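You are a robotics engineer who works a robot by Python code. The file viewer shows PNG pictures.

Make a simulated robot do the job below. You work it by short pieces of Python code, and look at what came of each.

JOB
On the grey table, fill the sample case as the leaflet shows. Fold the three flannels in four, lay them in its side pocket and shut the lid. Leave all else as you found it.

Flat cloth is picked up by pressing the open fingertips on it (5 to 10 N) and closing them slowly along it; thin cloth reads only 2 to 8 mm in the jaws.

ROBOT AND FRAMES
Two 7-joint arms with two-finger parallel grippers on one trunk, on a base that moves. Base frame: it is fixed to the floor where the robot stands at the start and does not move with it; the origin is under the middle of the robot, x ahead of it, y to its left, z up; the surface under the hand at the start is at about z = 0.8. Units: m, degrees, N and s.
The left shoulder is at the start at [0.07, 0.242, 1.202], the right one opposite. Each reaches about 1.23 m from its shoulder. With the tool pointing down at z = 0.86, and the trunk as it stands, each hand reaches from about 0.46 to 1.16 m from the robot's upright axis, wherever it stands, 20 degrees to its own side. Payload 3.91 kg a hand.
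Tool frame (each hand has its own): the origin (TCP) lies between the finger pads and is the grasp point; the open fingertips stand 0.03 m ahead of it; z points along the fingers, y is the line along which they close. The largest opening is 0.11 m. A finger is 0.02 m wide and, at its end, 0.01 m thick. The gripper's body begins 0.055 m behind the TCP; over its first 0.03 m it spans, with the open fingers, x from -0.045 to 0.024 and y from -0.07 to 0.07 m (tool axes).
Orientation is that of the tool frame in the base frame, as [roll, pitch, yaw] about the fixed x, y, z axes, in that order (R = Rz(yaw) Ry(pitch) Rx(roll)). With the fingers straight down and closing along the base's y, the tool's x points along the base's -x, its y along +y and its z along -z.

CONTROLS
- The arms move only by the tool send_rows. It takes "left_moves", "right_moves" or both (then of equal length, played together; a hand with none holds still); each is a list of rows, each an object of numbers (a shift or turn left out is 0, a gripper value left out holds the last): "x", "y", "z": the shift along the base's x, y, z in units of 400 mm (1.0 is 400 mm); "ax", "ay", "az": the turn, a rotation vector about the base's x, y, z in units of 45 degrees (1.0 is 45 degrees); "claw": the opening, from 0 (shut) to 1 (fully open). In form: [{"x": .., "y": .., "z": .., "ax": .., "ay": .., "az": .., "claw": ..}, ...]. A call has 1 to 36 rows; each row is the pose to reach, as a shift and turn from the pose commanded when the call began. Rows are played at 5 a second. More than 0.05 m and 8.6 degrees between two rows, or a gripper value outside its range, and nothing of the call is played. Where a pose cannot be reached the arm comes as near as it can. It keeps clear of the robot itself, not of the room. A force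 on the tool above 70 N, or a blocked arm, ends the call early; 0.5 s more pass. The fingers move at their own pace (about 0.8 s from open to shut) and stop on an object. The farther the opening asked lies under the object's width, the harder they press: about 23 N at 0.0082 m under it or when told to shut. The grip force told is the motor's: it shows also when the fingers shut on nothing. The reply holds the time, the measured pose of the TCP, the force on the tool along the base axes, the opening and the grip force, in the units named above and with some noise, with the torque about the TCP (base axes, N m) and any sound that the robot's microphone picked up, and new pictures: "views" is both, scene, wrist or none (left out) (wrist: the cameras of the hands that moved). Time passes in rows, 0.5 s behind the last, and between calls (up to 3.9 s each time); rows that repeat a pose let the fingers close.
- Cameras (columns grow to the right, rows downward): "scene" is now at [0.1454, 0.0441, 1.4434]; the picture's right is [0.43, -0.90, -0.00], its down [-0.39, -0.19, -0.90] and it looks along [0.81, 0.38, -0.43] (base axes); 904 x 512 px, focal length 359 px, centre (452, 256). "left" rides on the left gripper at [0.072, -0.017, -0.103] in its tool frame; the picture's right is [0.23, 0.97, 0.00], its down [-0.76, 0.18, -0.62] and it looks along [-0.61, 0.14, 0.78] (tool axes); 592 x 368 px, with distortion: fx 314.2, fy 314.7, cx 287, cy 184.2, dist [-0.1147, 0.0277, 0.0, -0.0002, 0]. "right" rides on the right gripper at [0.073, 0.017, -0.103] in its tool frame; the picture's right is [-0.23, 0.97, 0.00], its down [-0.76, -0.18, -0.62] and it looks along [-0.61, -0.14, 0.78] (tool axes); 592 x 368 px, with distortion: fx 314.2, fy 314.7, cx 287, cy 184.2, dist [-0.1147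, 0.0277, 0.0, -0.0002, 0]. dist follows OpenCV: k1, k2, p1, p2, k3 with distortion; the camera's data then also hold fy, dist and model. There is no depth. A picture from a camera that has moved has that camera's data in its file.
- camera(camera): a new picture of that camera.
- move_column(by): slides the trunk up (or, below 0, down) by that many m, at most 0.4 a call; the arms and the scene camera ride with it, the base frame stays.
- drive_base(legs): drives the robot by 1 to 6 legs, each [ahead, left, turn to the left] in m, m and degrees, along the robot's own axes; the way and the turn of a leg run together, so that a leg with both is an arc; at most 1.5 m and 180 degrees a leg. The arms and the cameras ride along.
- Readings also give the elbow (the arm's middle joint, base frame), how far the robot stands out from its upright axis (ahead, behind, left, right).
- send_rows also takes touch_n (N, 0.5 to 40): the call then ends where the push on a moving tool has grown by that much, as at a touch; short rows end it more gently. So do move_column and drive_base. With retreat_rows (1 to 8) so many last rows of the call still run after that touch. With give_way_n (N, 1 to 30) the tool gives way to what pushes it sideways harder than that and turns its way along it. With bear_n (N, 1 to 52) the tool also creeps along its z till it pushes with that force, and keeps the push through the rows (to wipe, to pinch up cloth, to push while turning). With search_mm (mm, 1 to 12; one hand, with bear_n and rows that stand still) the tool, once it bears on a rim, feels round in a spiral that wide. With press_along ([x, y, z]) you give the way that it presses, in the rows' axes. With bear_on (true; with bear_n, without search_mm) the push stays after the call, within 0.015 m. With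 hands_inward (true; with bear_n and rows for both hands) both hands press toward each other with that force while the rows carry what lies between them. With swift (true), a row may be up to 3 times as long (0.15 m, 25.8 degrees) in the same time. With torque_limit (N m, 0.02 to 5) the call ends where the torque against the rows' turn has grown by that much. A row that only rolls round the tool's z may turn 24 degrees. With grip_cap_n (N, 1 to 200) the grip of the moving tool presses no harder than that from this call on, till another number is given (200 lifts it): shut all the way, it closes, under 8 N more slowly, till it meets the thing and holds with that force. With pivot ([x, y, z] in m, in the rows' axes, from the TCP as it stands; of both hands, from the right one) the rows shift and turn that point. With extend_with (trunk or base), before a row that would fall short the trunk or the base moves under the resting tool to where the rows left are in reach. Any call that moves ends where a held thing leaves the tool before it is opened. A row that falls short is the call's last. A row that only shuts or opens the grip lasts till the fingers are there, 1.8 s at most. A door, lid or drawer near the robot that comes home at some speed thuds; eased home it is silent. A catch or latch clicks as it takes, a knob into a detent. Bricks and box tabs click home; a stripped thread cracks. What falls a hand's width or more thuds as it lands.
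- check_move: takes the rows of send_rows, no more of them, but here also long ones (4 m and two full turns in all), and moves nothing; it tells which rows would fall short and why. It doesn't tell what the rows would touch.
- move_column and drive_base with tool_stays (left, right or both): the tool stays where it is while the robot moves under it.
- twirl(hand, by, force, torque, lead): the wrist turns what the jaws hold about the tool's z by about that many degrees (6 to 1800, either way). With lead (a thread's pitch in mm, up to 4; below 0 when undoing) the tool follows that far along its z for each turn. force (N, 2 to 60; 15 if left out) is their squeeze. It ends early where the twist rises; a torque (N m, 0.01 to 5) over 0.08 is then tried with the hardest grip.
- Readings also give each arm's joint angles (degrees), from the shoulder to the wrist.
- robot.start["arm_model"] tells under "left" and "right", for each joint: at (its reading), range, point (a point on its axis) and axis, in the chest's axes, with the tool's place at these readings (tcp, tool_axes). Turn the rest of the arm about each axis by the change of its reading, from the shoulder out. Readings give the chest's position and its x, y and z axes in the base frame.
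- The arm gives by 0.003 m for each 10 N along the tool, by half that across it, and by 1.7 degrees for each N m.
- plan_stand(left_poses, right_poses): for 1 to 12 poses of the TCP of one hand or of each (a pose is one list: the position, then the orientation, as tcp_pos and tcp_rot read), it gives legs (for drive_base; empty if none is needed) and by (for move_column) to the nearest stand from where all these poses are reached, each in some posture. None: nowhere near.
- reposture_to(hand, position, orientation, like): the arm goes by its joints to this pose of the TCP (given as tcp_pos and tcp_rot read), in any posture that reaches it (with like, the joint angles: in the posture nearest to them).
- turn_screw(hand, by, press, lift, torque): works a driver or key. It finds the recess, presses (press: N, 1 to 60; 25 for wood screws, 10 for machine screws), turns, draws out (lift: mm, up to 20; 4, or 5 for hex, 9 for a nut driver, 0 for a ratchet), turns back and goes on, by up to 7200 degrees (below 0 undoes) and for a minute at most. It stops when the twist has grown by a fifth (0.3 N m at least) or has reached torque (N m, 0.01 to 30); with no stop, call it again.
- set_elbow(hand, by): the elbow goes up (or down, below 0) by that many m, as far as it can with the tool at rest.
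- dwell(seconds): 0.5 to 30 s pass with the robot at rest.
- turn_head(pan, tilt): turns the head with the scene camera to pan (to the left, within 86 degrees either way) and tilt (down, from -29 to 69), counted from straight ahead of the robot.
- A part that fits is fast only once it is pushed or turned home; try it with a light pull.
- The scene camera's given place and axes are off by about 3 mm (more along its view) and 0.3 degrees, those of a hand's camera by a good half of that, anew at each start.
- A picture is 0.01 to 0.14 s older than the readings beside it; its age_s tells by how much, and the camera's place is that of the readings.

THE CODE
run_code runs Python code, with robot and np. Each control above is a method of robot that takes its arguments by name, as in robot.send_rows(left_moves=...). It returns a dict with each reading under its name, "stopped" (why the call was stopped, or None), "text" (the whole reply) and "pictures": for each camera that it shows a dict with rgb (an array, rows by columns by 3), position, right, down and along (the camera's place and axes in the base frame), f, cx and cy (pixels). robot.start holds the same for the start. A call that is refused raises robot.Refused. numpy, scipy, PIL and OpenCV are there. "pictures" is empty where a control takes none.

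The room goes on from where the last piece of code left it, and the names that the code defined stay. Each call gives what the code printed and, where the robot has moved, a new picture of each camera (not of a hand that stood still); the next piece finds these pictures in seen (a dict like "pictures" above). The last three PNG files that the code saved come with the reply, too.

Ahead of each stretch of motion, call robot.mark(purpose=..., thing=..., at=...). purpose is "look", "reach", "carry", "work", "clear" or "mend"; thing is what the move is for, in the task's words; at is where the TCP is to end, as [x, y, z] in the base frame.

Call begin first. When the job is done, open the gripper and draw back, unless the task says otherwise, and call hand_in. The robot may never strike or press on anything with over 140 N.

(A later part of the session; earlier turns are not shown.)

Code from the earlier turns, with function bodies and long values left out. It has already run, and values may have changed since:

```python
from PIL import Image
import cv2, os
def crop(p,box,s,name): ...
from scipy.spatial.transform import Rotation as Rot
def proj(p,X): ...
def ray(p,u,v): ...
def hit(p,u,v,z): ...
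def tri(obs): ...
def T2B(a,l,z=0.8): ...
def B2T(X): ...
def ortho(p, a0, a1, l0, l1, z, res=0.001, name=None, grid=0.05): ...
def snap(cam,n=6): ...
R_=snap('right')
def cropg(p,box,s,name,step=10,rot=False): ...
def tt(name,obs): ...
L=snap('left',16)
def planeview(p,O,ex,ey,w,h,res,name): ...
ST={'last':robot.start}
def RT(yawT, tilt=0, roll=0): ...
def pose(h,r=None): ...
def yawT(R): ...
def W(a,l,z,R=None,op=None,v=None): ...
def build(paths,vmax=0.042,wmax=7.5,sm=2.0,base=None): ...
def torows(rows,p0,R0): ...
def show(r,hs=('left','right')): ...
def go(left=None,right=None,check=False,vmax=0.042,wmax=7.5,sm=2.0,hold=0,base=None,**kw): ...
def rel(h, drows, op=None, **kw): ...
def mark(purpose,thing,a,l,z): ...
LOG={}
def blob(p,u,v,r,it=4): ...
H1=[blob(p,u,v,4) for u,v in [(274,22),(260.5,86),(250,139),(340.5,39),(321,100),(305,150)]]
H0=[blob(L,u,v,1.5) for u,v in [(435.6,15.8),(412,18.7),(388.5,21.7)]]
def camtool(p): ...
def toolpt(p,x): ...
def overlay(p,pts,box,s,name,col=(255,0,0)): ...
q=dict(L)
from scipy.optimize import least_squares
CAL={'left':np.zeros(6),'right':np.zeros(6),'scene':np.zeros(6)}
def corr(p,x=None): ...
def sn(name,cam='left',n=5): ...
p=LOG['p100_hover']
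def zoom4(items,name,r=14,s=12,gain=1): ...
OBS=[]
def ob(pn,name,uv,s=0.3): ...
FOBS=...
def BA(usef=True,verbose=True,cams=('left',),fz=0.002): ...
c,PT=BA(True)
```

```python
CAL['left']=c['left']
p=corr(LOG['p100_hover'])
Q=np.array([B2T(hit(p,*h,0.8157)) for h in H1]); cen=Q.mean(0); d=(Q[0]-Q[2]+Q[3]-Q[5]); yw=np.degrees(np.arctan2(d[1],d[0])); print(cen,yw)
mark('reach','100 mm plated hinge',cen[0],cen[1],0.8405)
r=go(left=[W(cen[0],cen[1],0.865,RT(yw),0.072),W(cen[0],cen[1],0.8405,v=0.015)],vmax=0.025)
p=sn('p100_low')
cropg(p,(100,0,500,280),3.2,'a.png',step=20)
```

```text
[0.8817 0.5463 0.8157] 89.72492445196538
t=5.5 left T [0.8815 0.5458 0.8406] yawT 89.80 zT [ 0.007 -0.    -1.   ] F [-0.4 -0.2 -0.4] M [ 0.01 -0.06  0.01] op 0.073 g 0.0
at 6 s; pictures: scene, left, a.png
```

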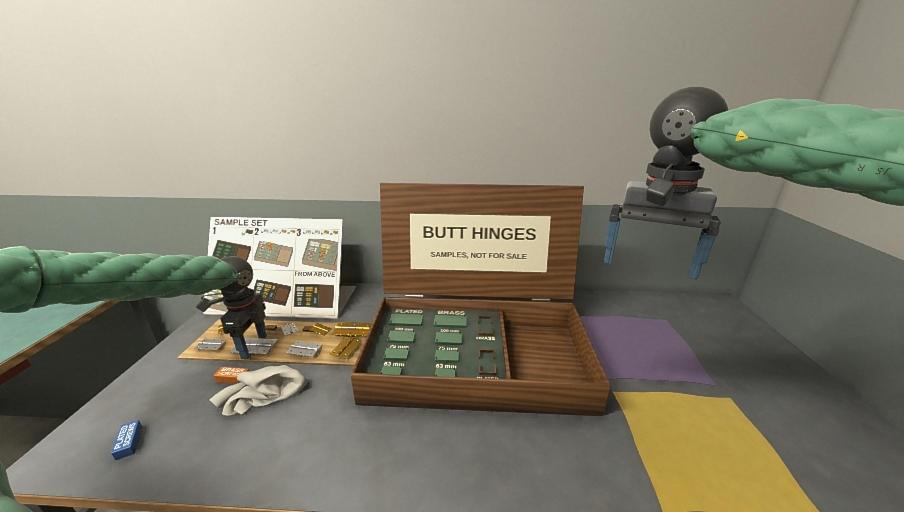

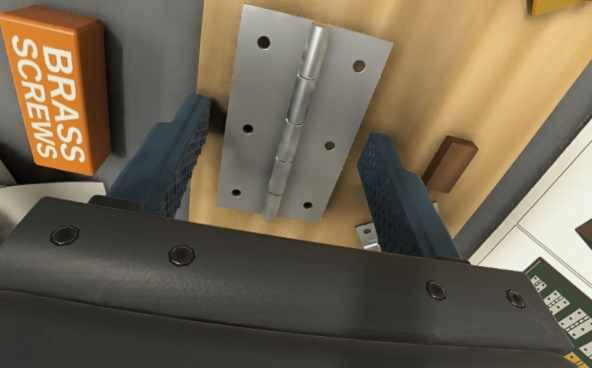

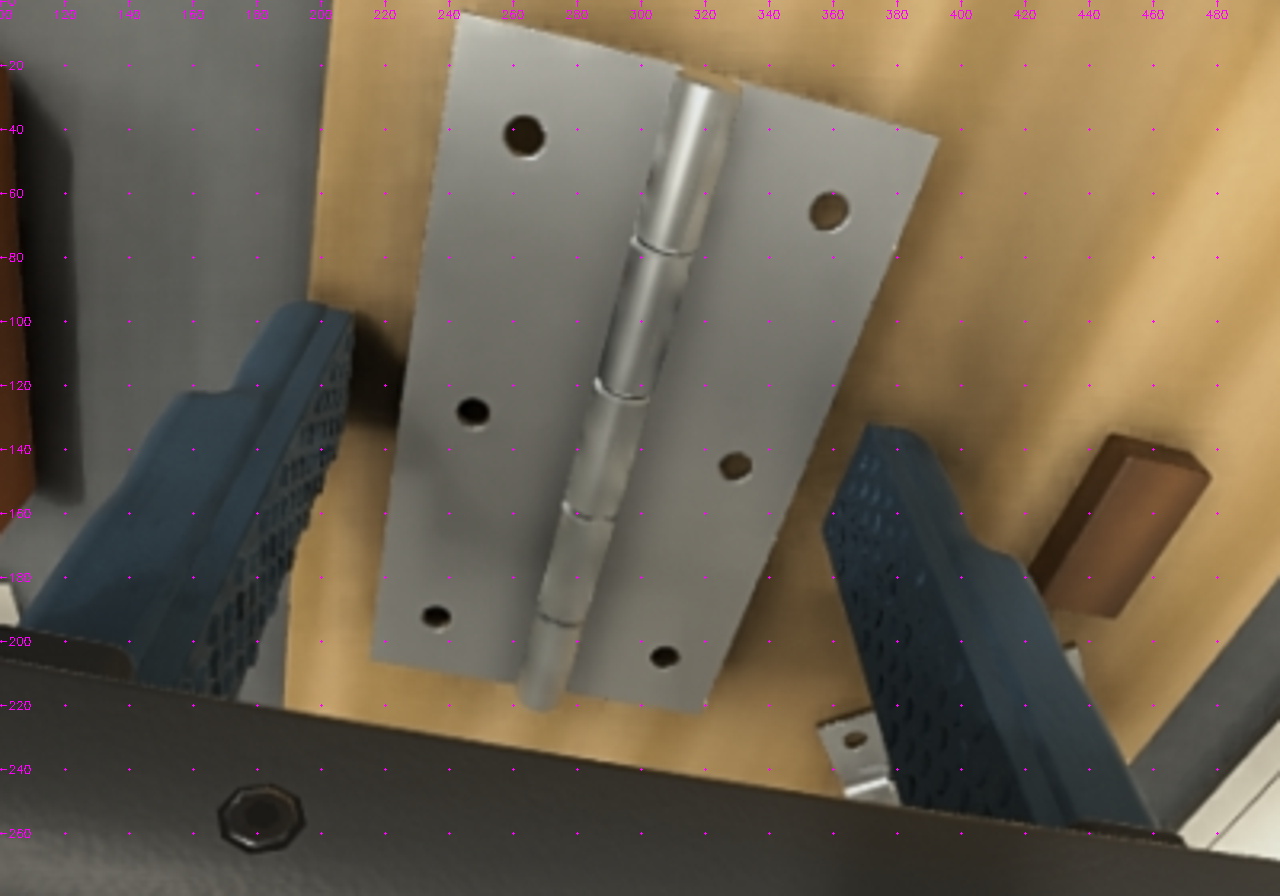

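```python
p=LOG['p100_low']
H2=[blob(p,u,v,rr) for u,v,rr in [(263.5,42,6.5),(247.5,128,5),(236,192,4.3),(359,66,6.3),(329.5,145,5),(307.5,205,4.3)]]
for i in range(6):
    ob('p100_low',f'p100h{i}',H2[i],0.4)
    if i<3: ob('p100_hover',f'p100h{i}',H1[i])
ob('p100_low','p50a',blob(p,367,230.5,3),0.5)
FOBS+= [('p100_low',1,-1,210.3,97),('p100_low',1,1,370.3,132.3),('p100_low',-1,1,356.5,164.3)]
c,PT=BA(True,False); print(PT)
c2,PT2=BA(False,False); print(PT2)
CAL['left']=c['left']
# tracked commanded orientation
CMDR={'left':RT(yw)*pose('left',dict(left_tcp_pos=[0,0,0],left_tcp_rot=[-179.7,-0.1,112.4]))[1].inv()*RT(90),'right':pose('right',robot.start)[1]}
_go=go
def go(left=None,right=None,check=False,base=None,**kw):
    hs=[h for h,w in (('left',left),('right',right)) if w]
    b={h:(pose(h)[0],CMDR[h]) for h in hs}; b.update(base or {})
    r=_go(left,right,check,base=b,**kw)
    if not check:
        for h in hs: CMDR[h]=ST['cmd'][h][1] if not r.get('stopped') else pose(h)[1]
    return r
r=rel('left',[(0,0,0,0.048)],grip_cap_n=15)
p=sn('p100_grip')
```

```text
left dt mm [-0.5992 -0.6527  5.759 ] +- [0.4078 1.0924 1.9008] dr deg [ 0.0422 -0.048  -0.1379] +- [0.1168 0.142  0.1086]
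finger [0.0095 0.0291 0.0005] cost 4.018316052942656
{'lf1': array([1.0461, 0.5104, 0.8294]), 'lf2': array([1.0806, 0.5101, 0.8901]), 'p100h0': array([0.8629, 0.5838, 0.8145]), 'p100h1': array([0.8627, 0.5457, 0.8144]), 'p100h2': array([0.8625, 0.5077, 0.8146]), 'p100h3': array([0.9009, 0.584 , 0.816 ]), 'p100h4': array([0.9009, 0.546 , 0.8154]), 'p100h5': array([0.9007, 0.5082, 0.8154]), 'p50a': array([0.9446, 0.4885, 0.8077]), 'p50b': array([0.9593, 0.4693, 0.807 ]), 'p75a': array([0.8654, 0.4383, 0.8151]), 'p75b': array([0.898 , 0.434 , 0.8152])}
left dt mm [-0.3314  0.3068  2.2634] +- [1.3986 1.889  3.3363] dr deg [-0.052  -0.0334  0.0074] +- [0.1874 0.1796 0.216 ]
finger [ 0.01  0.03 -0.  ] cost 0.6610339162442633
{'lf1': array([1.0462, 0.5113, 0.8332]), 'lf2': array([1.0808, 0.5109, 0.8939]), 'p100h0': array([0.8631, 0.5851, 0.8177]), 'p100h1': array([0.8628, 0.547 , 0.8178]), 'p100h2': array([0.8625, 0.509 , 0.8181]), 'p100h3': array([0.9011, 0.5852, 0.8195]), 'p100h4': array([0.901 , 0.5472, 0.8189]), 'p100h5': array([0.9008, 0.5093, 0.8189]), 'p50a': array([0.9446, 0.4896, 0.8113]), 'p50b': array([0.9593, 0.4703, 0.8107]), 'p75a': array([0.8653, 0.4395, 0.8186]), 'p75b': array([0.8979, 0.4351, 0.8187])}
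t=6.7 left T [0.8814 0.5463 0.8407] yawT 89.70 zT [ 0.002 -0.003 -1.   ] F [-0.2 -0.  -0.1] M [-0.01 -0.04  0.01] op 0.058 g 14.2
at 7 s; pictures: scene, left
```

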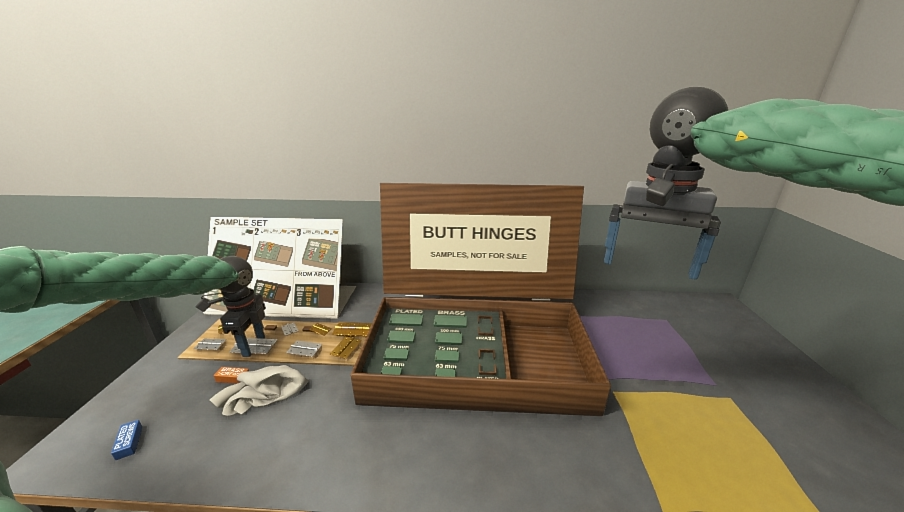

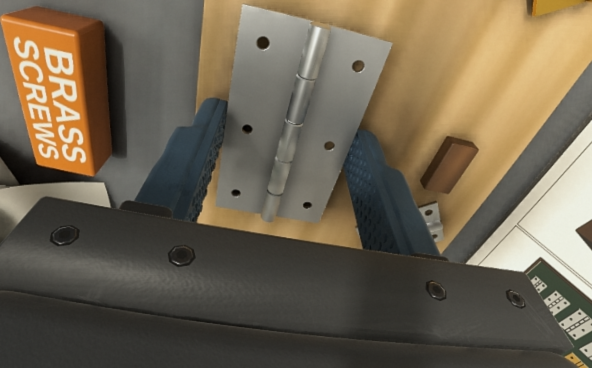

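```python
mark('carry','100 mm plated hinge',0.953,0.15,0.889)
r=go(left=[W(0.881,0.546,0.87,v=0.025),W(0.875,0.45,0.955),W(0.868,0.25,0.955,RT(90)),W(0.868,0.145,0.945)])
p=sn('p100_pre',n=8)
cropg(p,(130,0,592,280),3,'a.png',step=20)
```

```text
t=10.0 left T [0.8666 0.1457 0.9456] yawT 90.20 zT [ 0.    -0.002 -1.   ] F [-0.5 -0.4 -1.5] M [ 0.07 -0.07  0.01] op 0.058 g 14.0
at 10 s; pictures: scene, left, a.png
```

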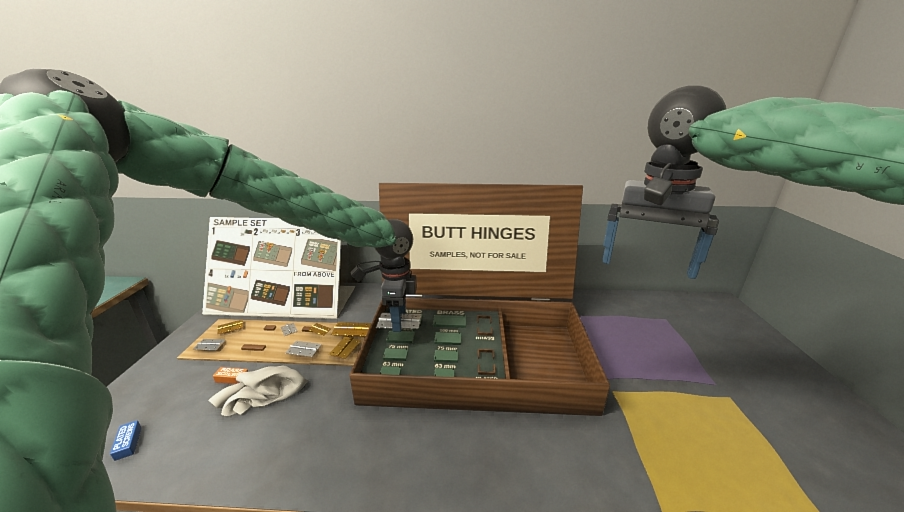

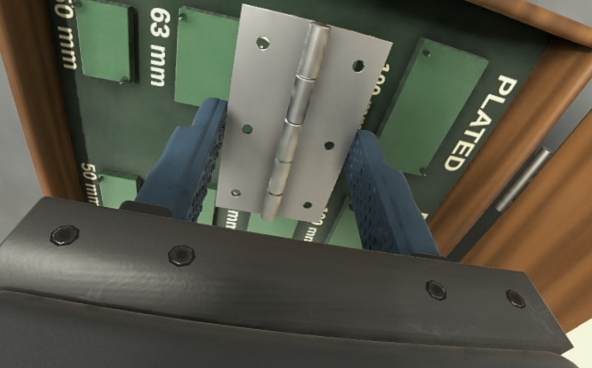

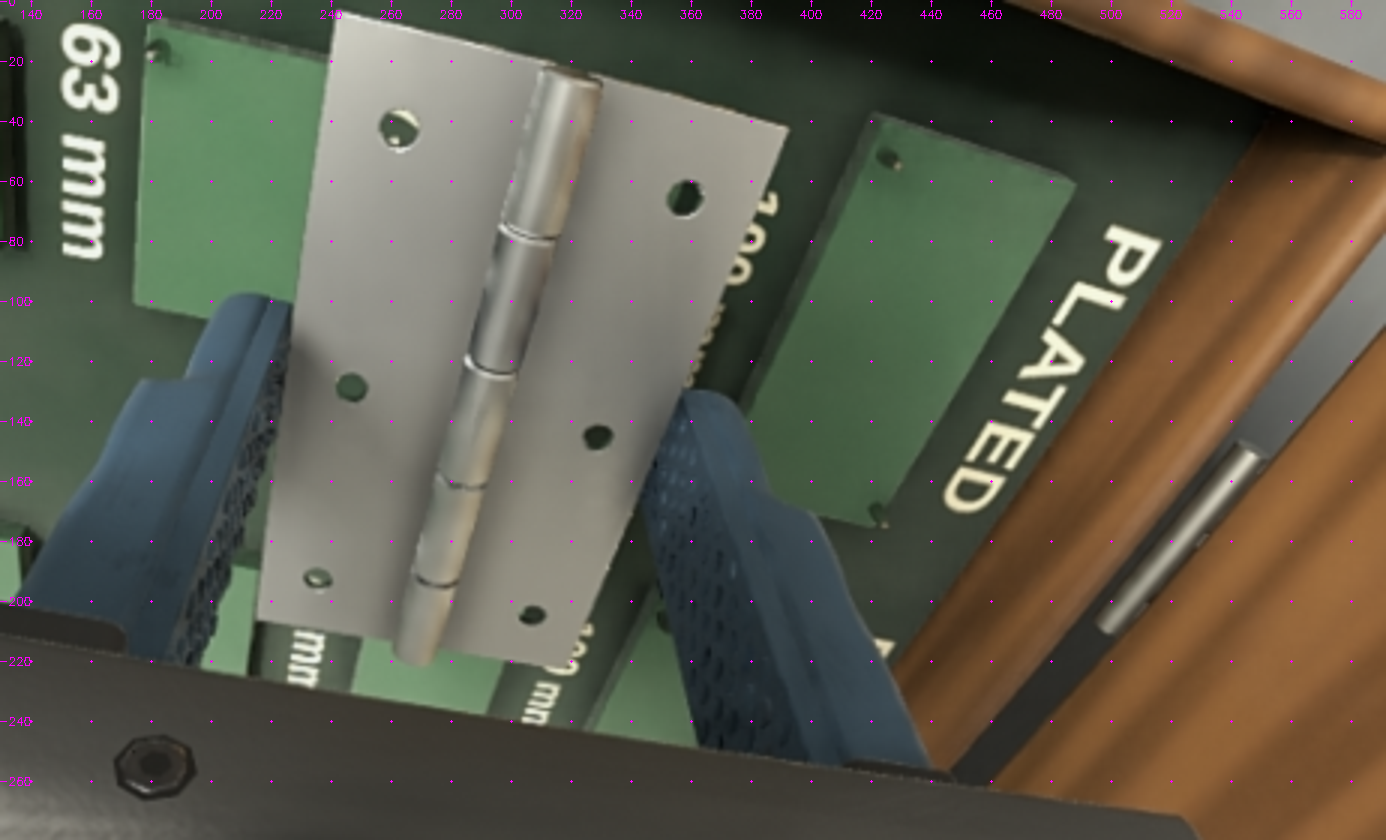

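```python
p=LOG['p100_pre']
zoom4([(p,425,52),(p,422,171),(p,182,17),(p,124,79),(p,88,3),(p,488,61),(p,421,38),(p,174.5,100.5),(L,195.3,85),(L,206,107),(L,174.5,42),(L,148.5,70)],'a.png',r=10,s=16,gain=1.6)
cropg(p,(40,0,240,220),4.5,'b.png')
```

```text
at 10 s; pictures: a.png, b.png
```

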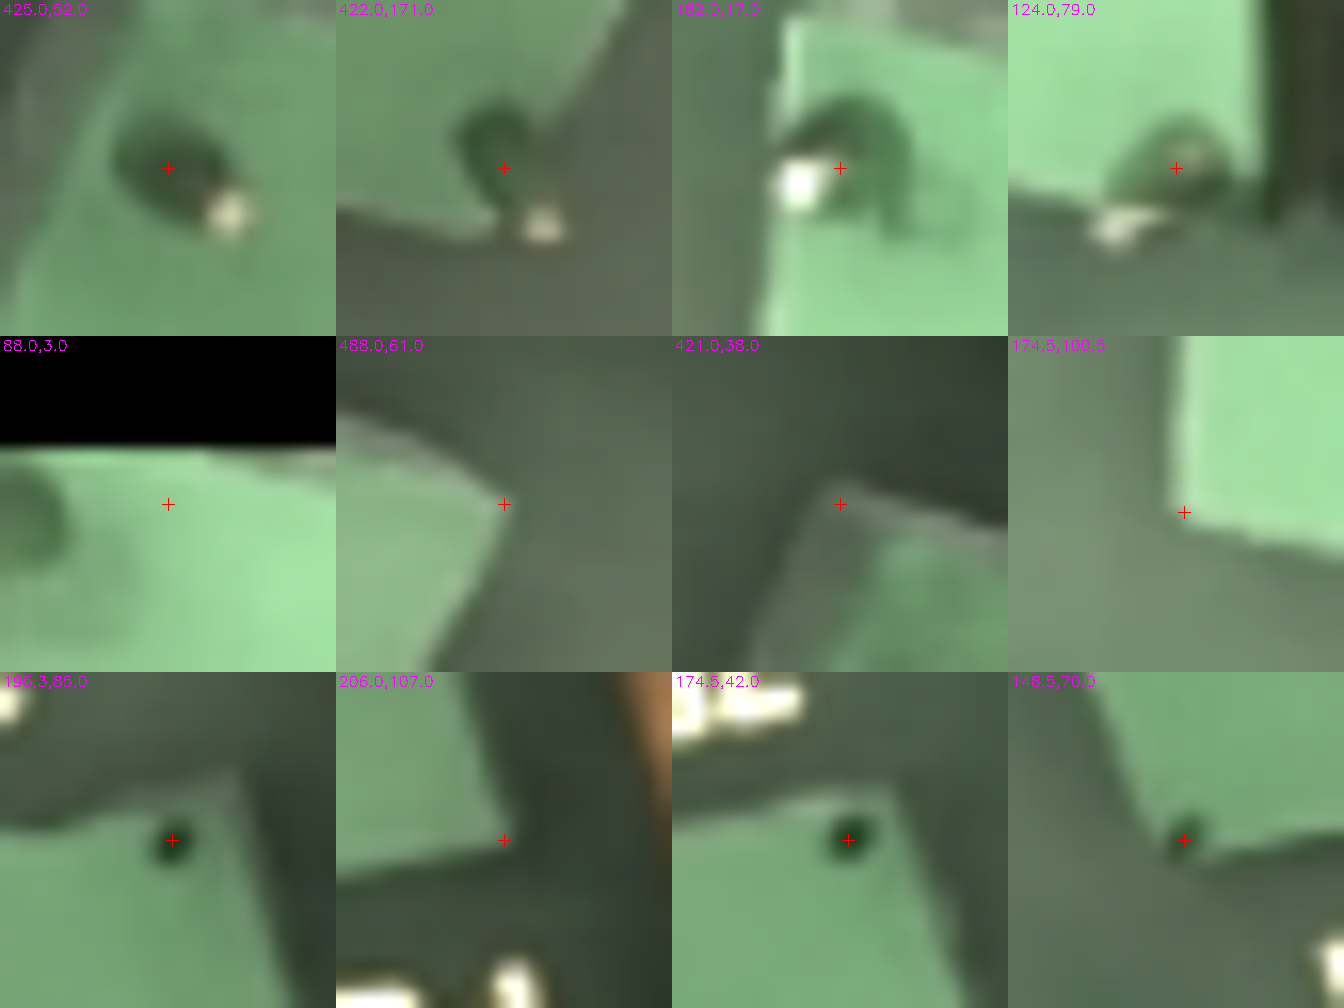

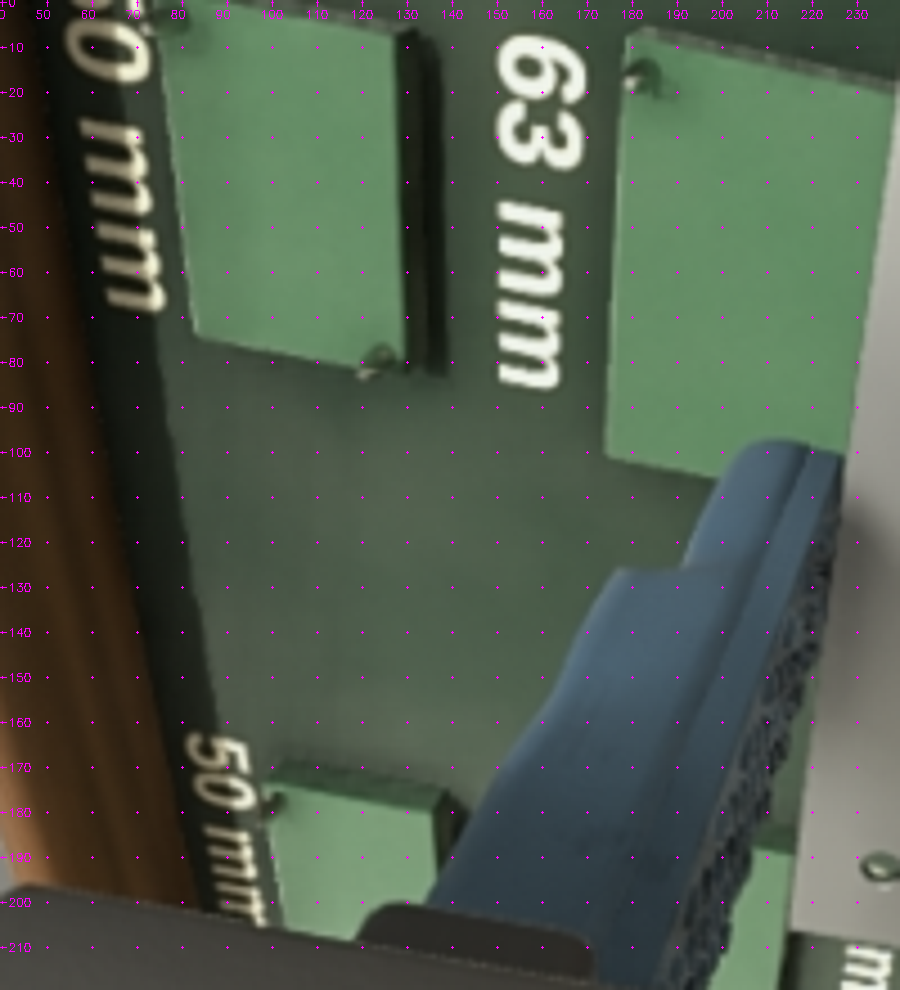

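```python
p=LOG['p100_pre']
ob('p100_pre','padP100BL',(488.6,61),0.4); ob('L0','padP100BL',(206.5,107.3),0.4)
ob('p100_pre','pinP100A',(424.4,51.4),0.5); ob('L0','pinP100A',(195.4,84.9),0.5)
ob('p100_pre','lidh1',(546,150),0.8); ob('L0','lidh1',(193.3,143.5),0.8)
ob('p100_pre','lidh2',(498,209.5),0.8); ob('L0','lidh2',(166.6,147.2),0.8)
c,PT=BA(True,False); print({k:v for k,v in PT.items() if k[:3] in('pad','pin','lid','p10')})
CAL['left']=c['left']; pc=corr(p)
for z in (0.859,0.860,0.861,0.862):
    A=B2T(hit(pc,424.4,51.4,z));B=B2T(hit(pc,421.4,169.2,z)); At=B2T(hit(pc,428.8,54.8,z+.006));Bt=B2T(hit(pc,424.4,174.6,z+.006))
    print(z,A,B,A-B,np.linalg.norm(A-B),'tips',At,Bt,np.linalg.norm(At-Bt))
# holes in the tool frame
def tohit(pc,u,v,zt):
    t,R=pc['pose']; o=R.inv().apply(pc['position']-t); d=R.inv().apply(ray(pc,u,v)); return o+d*(zt-o[2])/d[2]
pg=LOG['p100_grip']
H3=[blob(pg,u,v,rr) for u,v,rr in [(263,42,6.5),(247,128,5),(235.5,192,4.3),(358.5,66,6.3),(329,145,5),(307,205,4.3)]]
print(np.array(H3)-np.array(H2))
for zt in (0.0245,0.0255,0.0265):
    Q=np.array([tohit(corr(pg),*h,zt) for h in H3]); print(zt,Q.mean(0),Q[0]-Q[5],np.linalg.norm(Q[0]-Q[5]),np.linalg.norm(Q[2]-Q[3]))
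print(Q)
cs=np.array([(241.3,3.3),(392.3,42.3),(319.5,222),(215.5,206)])
zoom4([(pp,*cc) for pp in (pg,p) for cc in cs]+[(p,*h) for h in (H3[0],H3[3],H3[5],H3[2])],'a.png',r=10,s=16)
```

```text
left dt mm [-0.5668 -0.6121  5.7778] +- [0.3809 1.0877 1.8829] dr deg [ 0.064  -0.0642 -0.1074] +- [0.1064 0.1327 0.0851]
finger [0.0095 0.0291 0.0005] cost 4.282993615876498
{'lidh1': array([1.0281, 0.159 , 0.8897]), 'lidh2': array([1.0257, 0.1099, 0.8926]), 'p100h0': array([0.8629, 0.5839, 0.8146]), 'p100h1': array([0.8627, 0.5458, 0.8144]), 'p100h2': array([0.8624, 0.5078, 0.8147]), 'p100h3': array([0.9009, 0.584 , 0.816 ]), 'p100h4': array([0.9009, 0.546 , 0.8154]), 'p100h5': array([0.9007, 0.5082, 0.8155]), 'padP100BL': array([0.9798, 0.192 , 0.8593]), 'pinP100A': array([0.9382, 0.1862, 0.8599])}
0.859 [0.9385 0.1861 0.859 ] [0.9771 0.1084 0.859 ] [-0.0386  0.0776  0.    ] 0.0867094630645083 tips [0.939 0.186 0.865] [0.9776 0.108  0.865 ] 0.08696283369293419
0.86 [0.9381 0.1862 0.86  ] [0.9764 0.109  0.86  ] [-0.0384  0.0772  0.    ] 0.08624177936290917 tips [0.9385 0.1861 0.866 ] [0.9769 0.1086 0.866 ] 0.08647809625752446
0.861 [0.9376 0.1864 0.861 ] [0.9758 0.1096 0.861 ] [-0.0382  0.0768  0.    ] 0.08577409566130967 tips [0.938  0.1863 0.867 ] [0.9762 0.1092 0.867 ] 0.0859933588221146
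0.862 [0.9371 0.1865 0.862 ] [0.9751 0.1101 0.862 ] [-0.038   0.0764  0.    ] 0.08530641195971057 tips [0.9375 0.1865 0.868 ] [0.9755 0.1098 0.868 ] 0.08550862138670484
[[-0.8803  0.3959]
 [-0.6637  0.3141]
 [-0.463   0.1403]
 [-0.8623  0.1099]
 [-0.5691  0.0164]
 [-0.4936 -0.1281]]
0.0245 [ 0.0005 -0.0001  0.0245] [ 0.075  -0.0378  0.    ] 0.0840022654066049 0.08431437285794863
0.0255 [-0.      0.0001  0.0255] [ 0.0756 -0.0381  0.    ] 0.08468311932426272 0.08499775646429936
0.0265 [-0.0006  0.0002  0.0265] [ 0.0762 -0.0384  0.    ] 0.08536397324192058 0.08568114007065014
[[ 0.0376 -0.019   0.0265]
 [-0.0006 -0.019   0.0265]
 [-0.0389 -0.0191  0.0265]
 [ 0.0376  0.0195  0.0265]
 [-0.0005  0.0195  0.0265]
 [-0.0387  0.0194  0.0265]]
at 10 s; pictures: a.png
```

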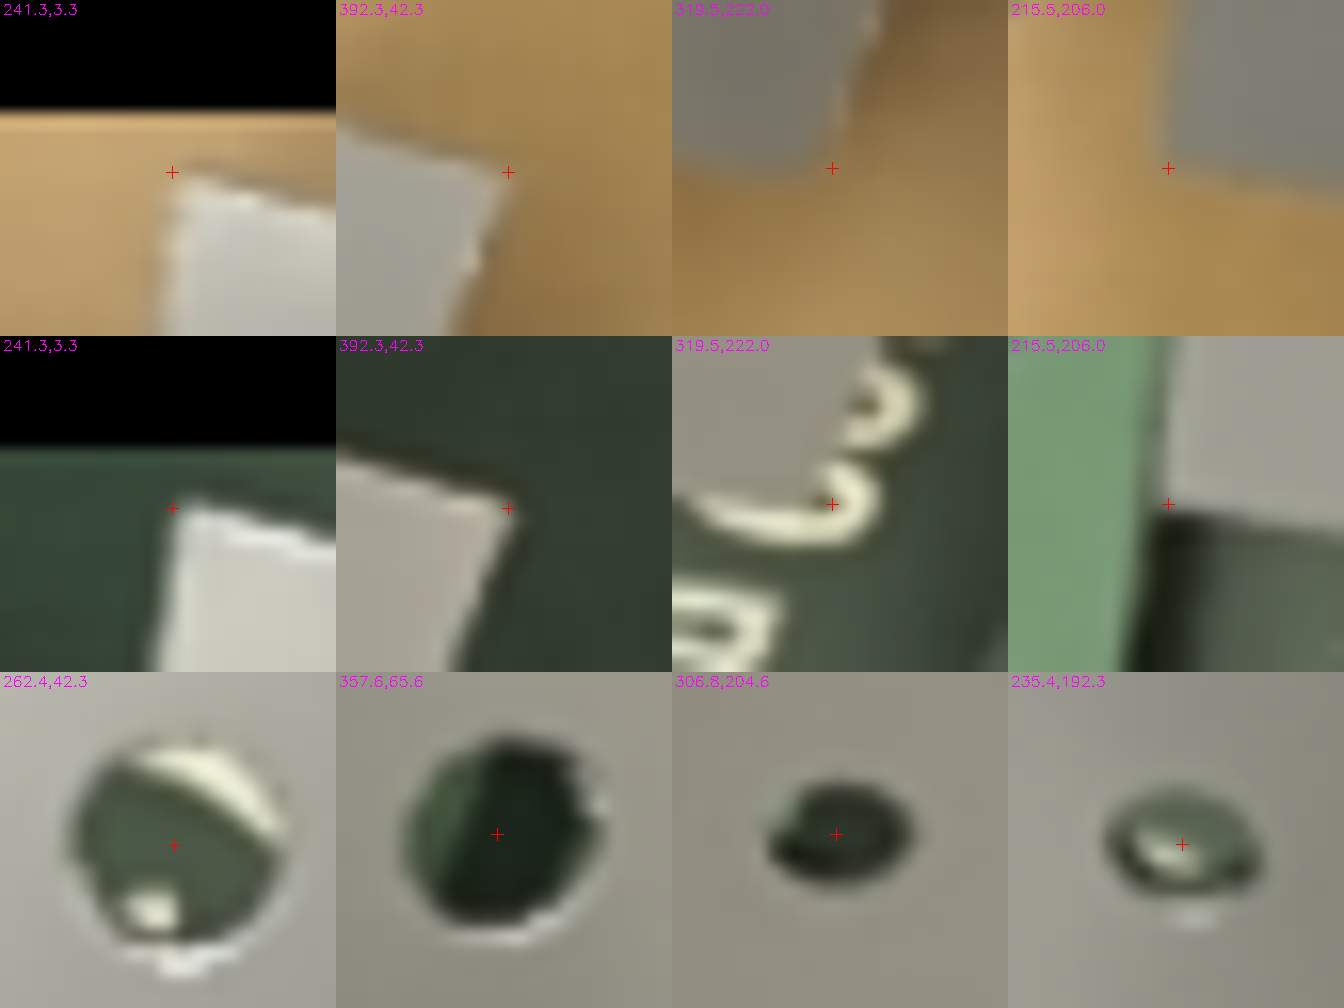

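```python
r=go(left=[W(0.945,0.148,0.925,RT(89.7)),W(0.9567,0.148,0.912,v=0.02),W(0.9567,0.148,0.899,v=0.012)],vmax=0.035)
p=sn('p100_pre2',n=8)
cropg(p,(60,0,520,270),3,'a.png',step=20)
zoom4([(p,*h) for h in (H3[0],H3[3],H3[5],H3[2])],'b.png',r=10,s=16,gain=1.6)
```

```text
t=12.5 left T [0.9575 0.1473 0.8988] yawT 89.90 zT [-0.    -0.002 -1.   ] F [ 0.4  0.  -1.1] M [0.   0.06 0.01] op 0.058 g 13.9
at 13 s; pictures: scene, left, a.png, b.png
```

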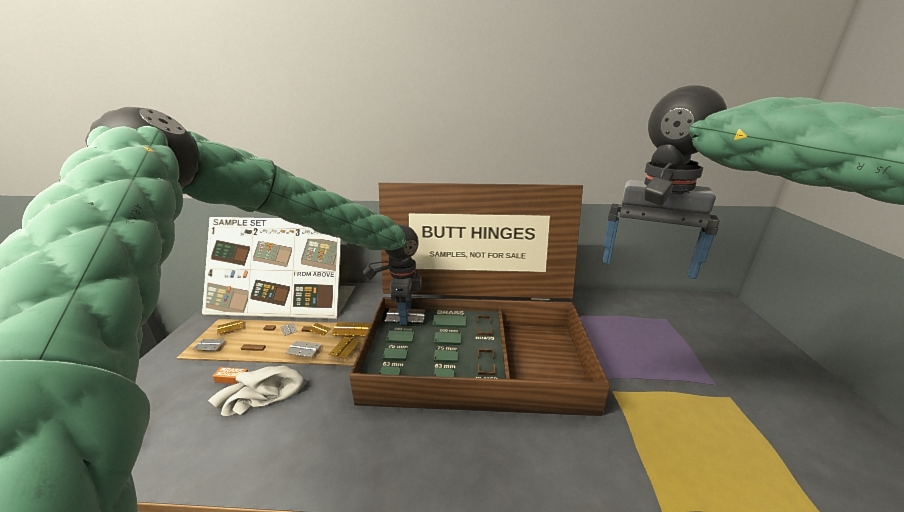

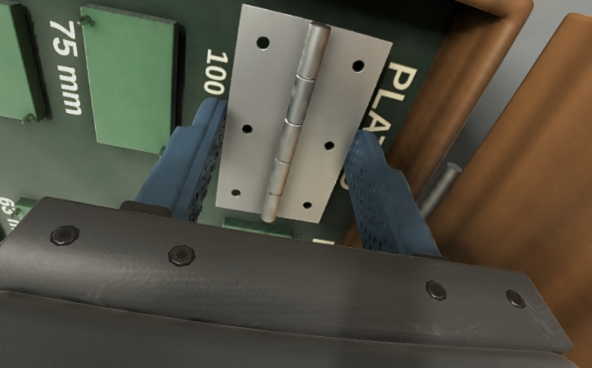

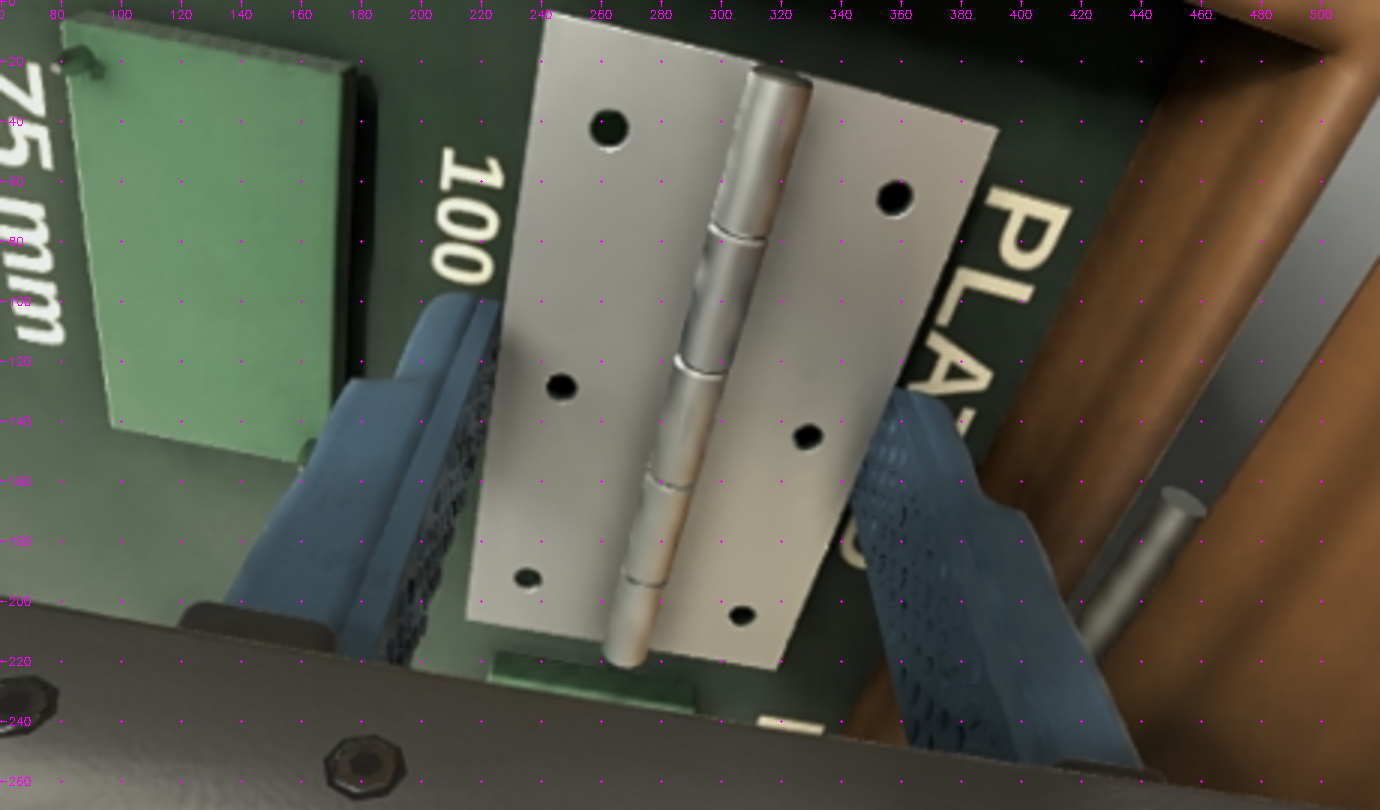

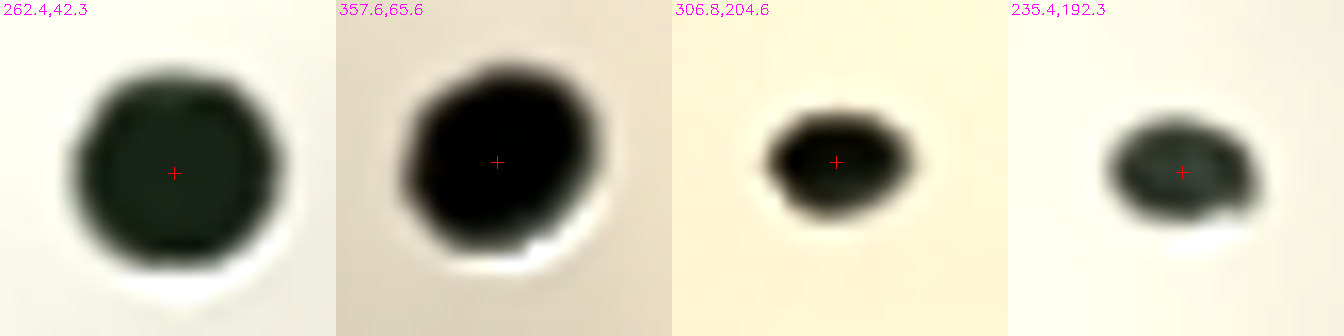

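```python
def patch(pn,a,l,z,ha,hl,res=0.00025):
    return ortho(corr(LOG[pn]),a-ha,a+ha,l-hl,l+hl,z,res,grid=0)
def match(name,ref,others,a,l,z,ha=0.006,hl=0.008,srch=0.004,res=0.00025,sig=0.3,add=True):
    T=patch(ref,a,l,z,ha,hl,res).astype(np.float32).mean(2)
    out=[(ref,proj(corr(LOG[ref]),T2B(a,l,z)))]
    for pn in others:
        I=patch(pn,a,l,z,ha+srch,hl+srch,res).astype(np.float32).mean(2)
        m=cv2.matchTemplate(I,T,cv2.TM_CCOEFF_NORMED); y,x=np.unravel_index(m.argmax(),m.shape)
        if not(0<y<m.shape[0]-1 and 0<x<m.shape[1]-1): print(name,pn,'edge'); continue
        f=lambda a_,b_,c_: 0.5*(a_-c_)/(a_-2*b_+c_)
        dy=y+f(*m[y-1:y+2,x]); dx=x+f(*m[y,x-1:x+2])
        da=srch-dy*res; dl=srch-dx*res
        print(name,pn,'score %.2f'%m.max(),'shift mm %.2f %.2f'%(da*1e3,dl*1e3))
        if m.max()>0.75: out.append((pn,proj(corr(LOG[pn]),T2B(a+da,l+dl,z))))
    if add and len(out)>1:
        for pn,uv in out: ob(pn,name,uv,sig)
ims=[]
for pn in ('L0','p100_pre','p100_pre2'):
    ortho(corr(LOG[pn]),0.72,1.03,-0.02,0.23,0.853,0.00055,'a.png',0.02); ims.append(np.array(Image.open('a.png')))
Image.fromarray(np.hstack(ims)).save('a.png')
```

```text
at 13 s; pictures: a.png
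```

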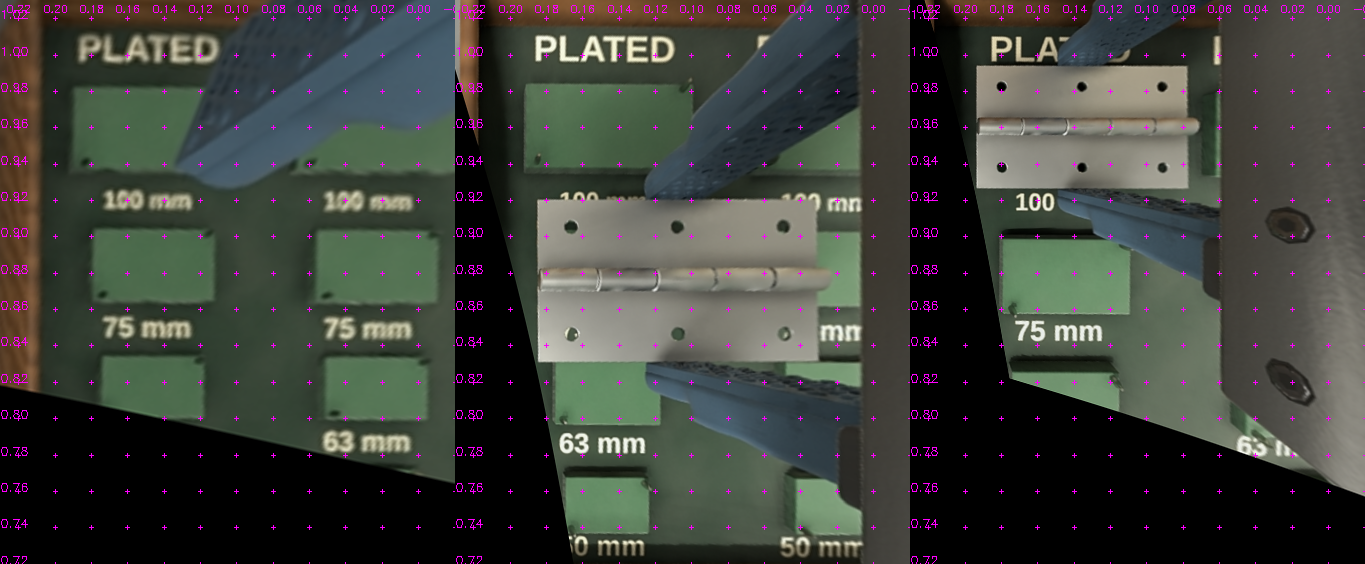

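```python
match('tP','p100_pre2',['p100_pre','L0'],1.004,0.178,0.853,0.009,0.011)
match('tL','p100_pre2',['p100_pre','L0'],1.004,0.162,0.853,0.009,0.009)
match('t100','p100_pre2',['L0'],0.918,0.162,0.853,0.006,0.013,sig=0.4)
match('t75','p100_pre2',['L0'],0.8475,0.163,0.853,0.007,0.011,sig=0.4)
match('t75mm','p100_pre2',['L0'],0.8475,0.137,0.853,0.007,0.014,sig=0.4)
match('tED','p100_pre',['L0'],1.004,0.125,0.853,0.009,0.012,sig=0.4)
ob('p100_pre2','padP75FR',(96.5,141.7),0.4); ob('L0','padP75FR',(137.8,47.5),0.4)
ob('p100_pre2','padP75BL',(174.7,22.3),0.5); ob('L0','padP75BL',(185.3,64),0.4)
c,PT=BA(True,False); print({k:v for k,v in PT.items() if k[:3] in('pad','pin','lid') or k[0]=='t'})
CAL['left']=c['left']
p=LOG['p100_pre2']
zoom4([(p,86,19.5),(p,163,150),(p,31,117),(p,96.5,141.7),(p,174.7,22.3),(p,80.5,7),(L,137.8,47.5),(L,185.3,64)],'a.png',r=10,s=16,gain=1.6)
for z in (0.859,0.860,0.861,0.862):
    pc=corr(LOG['p100_pre'])
    A=B2T(hit(pc,424.4,51.4,z));B=B2T(hit(pc,421.4,169.2,z)); print(z,A,B,(A+B)/2,np.linalg.norm(A-B))
```

```text
tP p100_pre score 0.97 shift mm 0.24 0.37
tP L0 score 0.83 shift mm 0.10 0.69
tL p100_pre score 0.97 shift mm 0.19 0.43
tL L0 score 0.84 shift mm 0.14 0.81
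t100 L0 score 0.78 shift mm 1.24 0.97
t75 L0 score 0.90 shift mm 1.96 0.99
t75mm L0 score 0.89 shift mm 1.89 1.18
tED L0 score 0.88 shift mm 0.10 0.70
left dt mm [-0.4097 -0.5893  5.6503] +- [0.3188 1.0829 1.8658] dr deg [ 0.0661 -0.1219 -0.1064] +- [0.0965 0.1056 0.0705]
finger [0.0095 0.0291 0.0005] cost 6.363310918682246
{'lidh1': array([1.0278, 0.159 , 0.8901]), 'lidh2': array([1.0255, 0.1098, 0.8928]), 'padP100BL': array([0.9791, 0.192 , 0.8603]), 'padP75BL': array([0.9019, 0.1826, 0.8619]), 'padP75FR': array([0.8628, 0.117 , 0.8626]), 'pinP100A': array([0.9375, 0.1864, 0.8615]), 't100': array([0.9184, 0.1632, 0.8556]), 't75': array([0.8489, 0.1642, 0.8554]), 't75mm': array([0.8489, 0.1385, 0.8553]), 'tED': array([1.004 , 0.125 , 0.8532]), 'tL': array([1.0035, 0.1626, 0.8539]), 'tP': array([1.0035, 0.1785, 0.854 ])}
0.859 [0.9385 0.1861 0.859 ] [0.9771 0.1084 0.859 ] [0.9578 0.1472 0.859 ] 0.08671799380094747
0.86 [0.9381 0.1862 0.86  ] [0.9764 0.109  0.86  ] [0.9572 0.1476 0.86  ] 0.08625055123765603
0.861 [0.9376 0.1864 0.861 ] [0.9757 0.1095 0.861 ] [0.9566 0.148  0.861 ] 0.0857831086743646
0.862 [0.9371 0.1865 0.862 ] [0.975  0.1101 0.862 ] [0.9561 0.1483 0.862 ] 0.08531566611107332
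at 13 s; pictures: a.png
```

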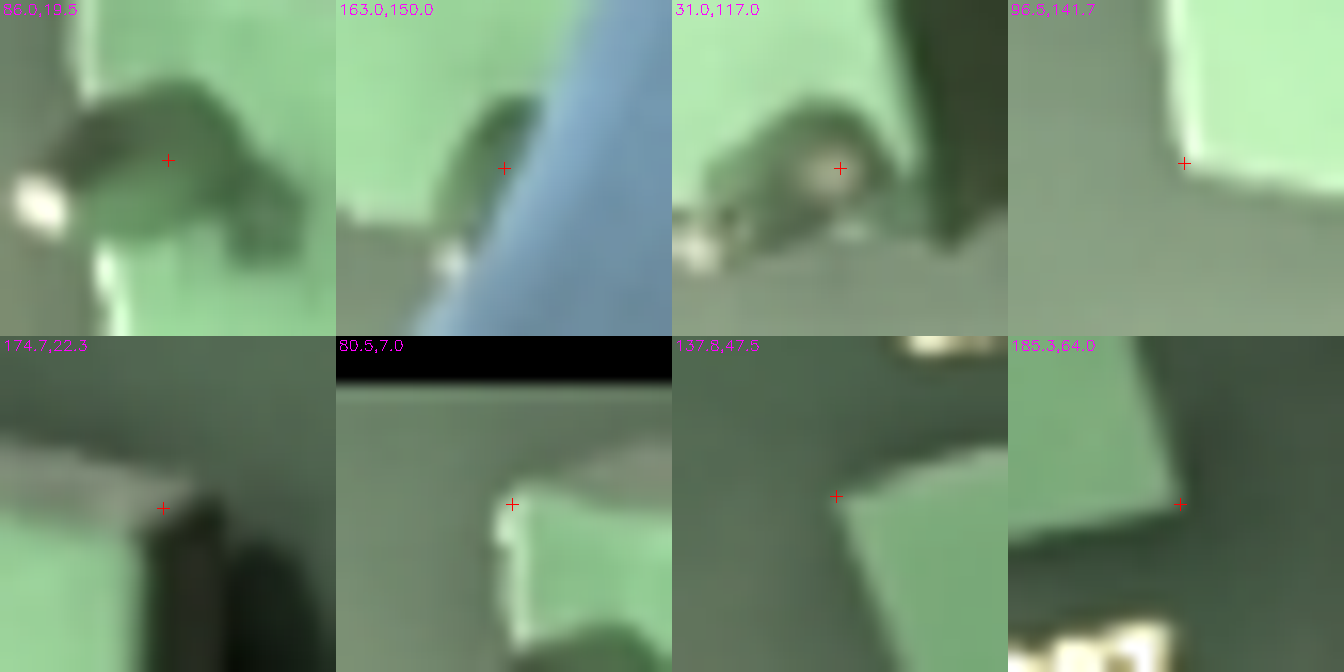

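```python
pc=corr(LOG['p100_pre2'])
Hh=[blob(pc,*h,rr) for h,rr in zip(H3,(6.5,5,4.3,6.3,5,4.3))]
Q=np.array([B2T(hit(pc,*h,0.873)) for h in Hh]); cen=Q.mean(0); d=(Q[0]-Q[2]+Q[3]-Q[5]); print(cen,np.degrees(np.arctan2(d[1],d[0])),np.linalg.norm(Q[0]-Q[5]))
da,dl=0.9562-cen[0],0.1479-cen[1]; print(da,dl)
mark('carry','100 mm plated hinge',0.956,0.148,0.889)
r=rel('left',[(da,dl,-0.002),(da,dl,-0.0045),(da,dl,-0.007),(da,dl,-0.009),(da,dl,-0.011),(da,dl,-0.0125)],touch_n=6)
p=sn('p100_set')
zoom4([(p,*h) for h in (H3[0],H3[3],H3[5],H3[2])],'b.png',r=10,s=16,gain=1.3)
```

```text
[0.9576 0.1469 0.873 ] 89.88145840713143 0.08512474874417242
-0.0014116440033536959 0.0009633499687326519
STOPPED: stopped in row 6 (left hand): the force on the tool changed by as much as was asked; the commanded pose now lies on the row's line, as far along as the tool got
t=14.3 left T [0.9561 0.1482 0.8896] yawT 89.90 zT [ 0.002 -0.002 -1.   ] F [ 0.6 -0.6  0.9] M [ 0.04 -0.02 -0.01] op 0.058 g 13.7
at 14 s; pictures: scene, left, b.png
```

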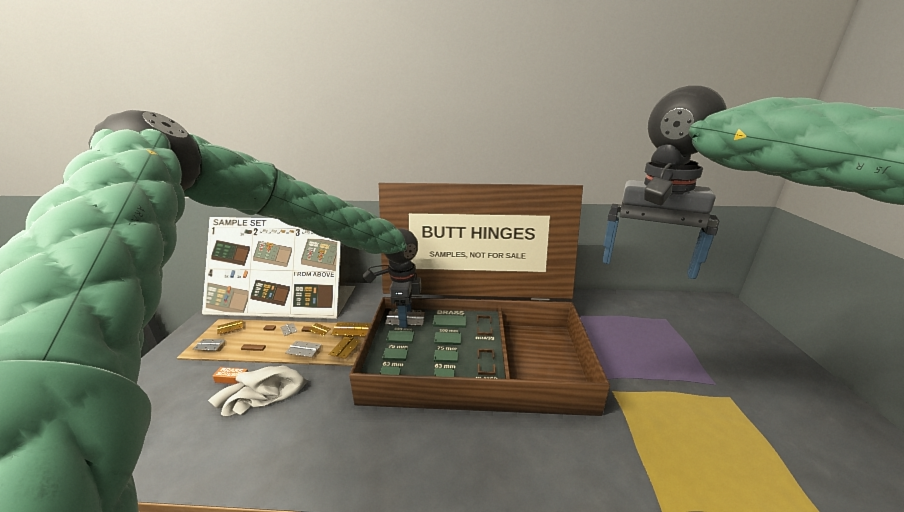

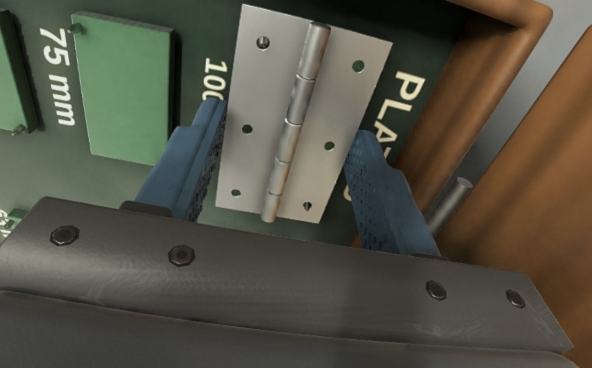

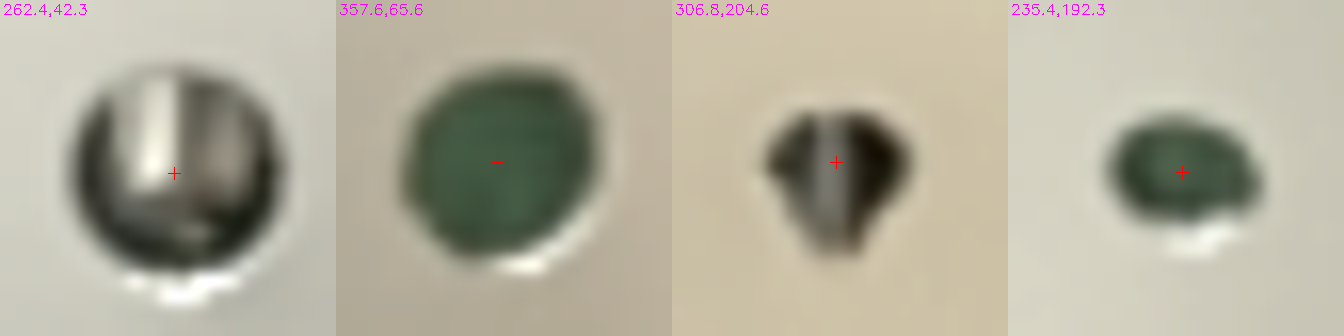

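```python
Lc=corr(L)
HL0={'b100':[(249.3,72),(270.7,68.8),(292.7,65.3),(253.7,92.7),(274.7,89.5),(295.6,86.4)],
'b75':[(250.3,14.2),(249.3,32.8),(248.8,50.6),(271.3,16.2),(269.8,34.7),(268.6,52.3)],
'p75':[(306.7,4.8),(325,4.6),(343.7,4.5),(306.7,27),(324.5,26.8),(342.4,26.7)],
'b50':[(313.8,61.2),(324.8,62.6),(336,64),(311.5,74),(322.7,75.5),(333.5,77.2)],
'b63':[(458.8,50.5),(471.3,41.7),(484.7,32.6),(465.2,63),(477.8,54.5),(490.6,45.8)],
'p50':[(364.5,59.7),(371.5,67.5),(378,74.7),(375.6,49.5),(382.3,57.2),(389,65.3)]}
EST={}
for k,hs in HL0.items():
    Q=np.array([B2T(hit(Lc,*h,0.8075 if k=='p50' else 0.8155)) for h in hs]); d=Q[2]-Q[0]+Q[5]-Q[3]; EST[k]=(Q.mean(0),np.degrees(np.arctan2(d[1],d[0]))%180)
    print(k,EST[k],np.linalg.norm(d)/2,np.linalg.norm(Q[:3].mean(0)-Q[3:].mean(0)))
mark('clear','100 mm plated hinge',0.956,0.148,0.95)
r=rel('left',[(0,0,0,0.068)])
cen,yw=EST['b100']
mark('reach','100 mm brass hinge',cen[0],cen[1],0.84)
r=go(left=[W(0.956,0.148,0.91,v=0.025),W(0.95,0.17,0.95),W(0.955,0.28,0.95,RT(yw),0.074),W(cen[0],cen[1],0.90)])
p=sn('b100_hover')
cropg(p,(100,0,500,280),3.2,'a.png',step=20)
```

```text
b100 (array([0.9663, 0.3073, 0.8155]), np.float64(89.40869407770339)) 0.07572546289770013 0.03797290581819719
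b75 (array([0.8878, 0.3007, 0.8155]), np.float64(164.6299906218256)) 0.05685935101369417 0.03308781151994572
p75 (array([0.8775, 0.4074, 0.8155]), np.float64(81.90049516014346)) 0.05726837599057259 0.032972035890713965
b50 (array([0.9625, 0.3971, 0.8155]), np.float64(73.48644477124493)) 0.03867391979032519 0.022768402451867984
b63 (array([0.9608, 0.6574, 0.8155]), np.float64(121.45109216527314)) 0.04798377773534456 0.027689185780326045
p50 (array([0.9668, 0.4901, 0.8075]), np.float64(37.46658660990679)) 0.03817281706360314 0.02428921242258571
t=14.8 left T [0.9566 0.1484 0.8893] yawT 89.90 zT [-0.    -0.003 -1.   ] F [ 0.1 -0.1  0.4] M [0.01 0.01 0.01] op 0.068 g 0.0
t=16.9 left T [0.9658 0.3077 0.9   ] yawT 89.60 zT [-0.    -0.002 -1.   ] F [ 0.  -0.2  0.1] M [ 0.02 -0.01  0.01] op 0.073 g 0.1
at 17 s; pictures: scene, left, a.png
```

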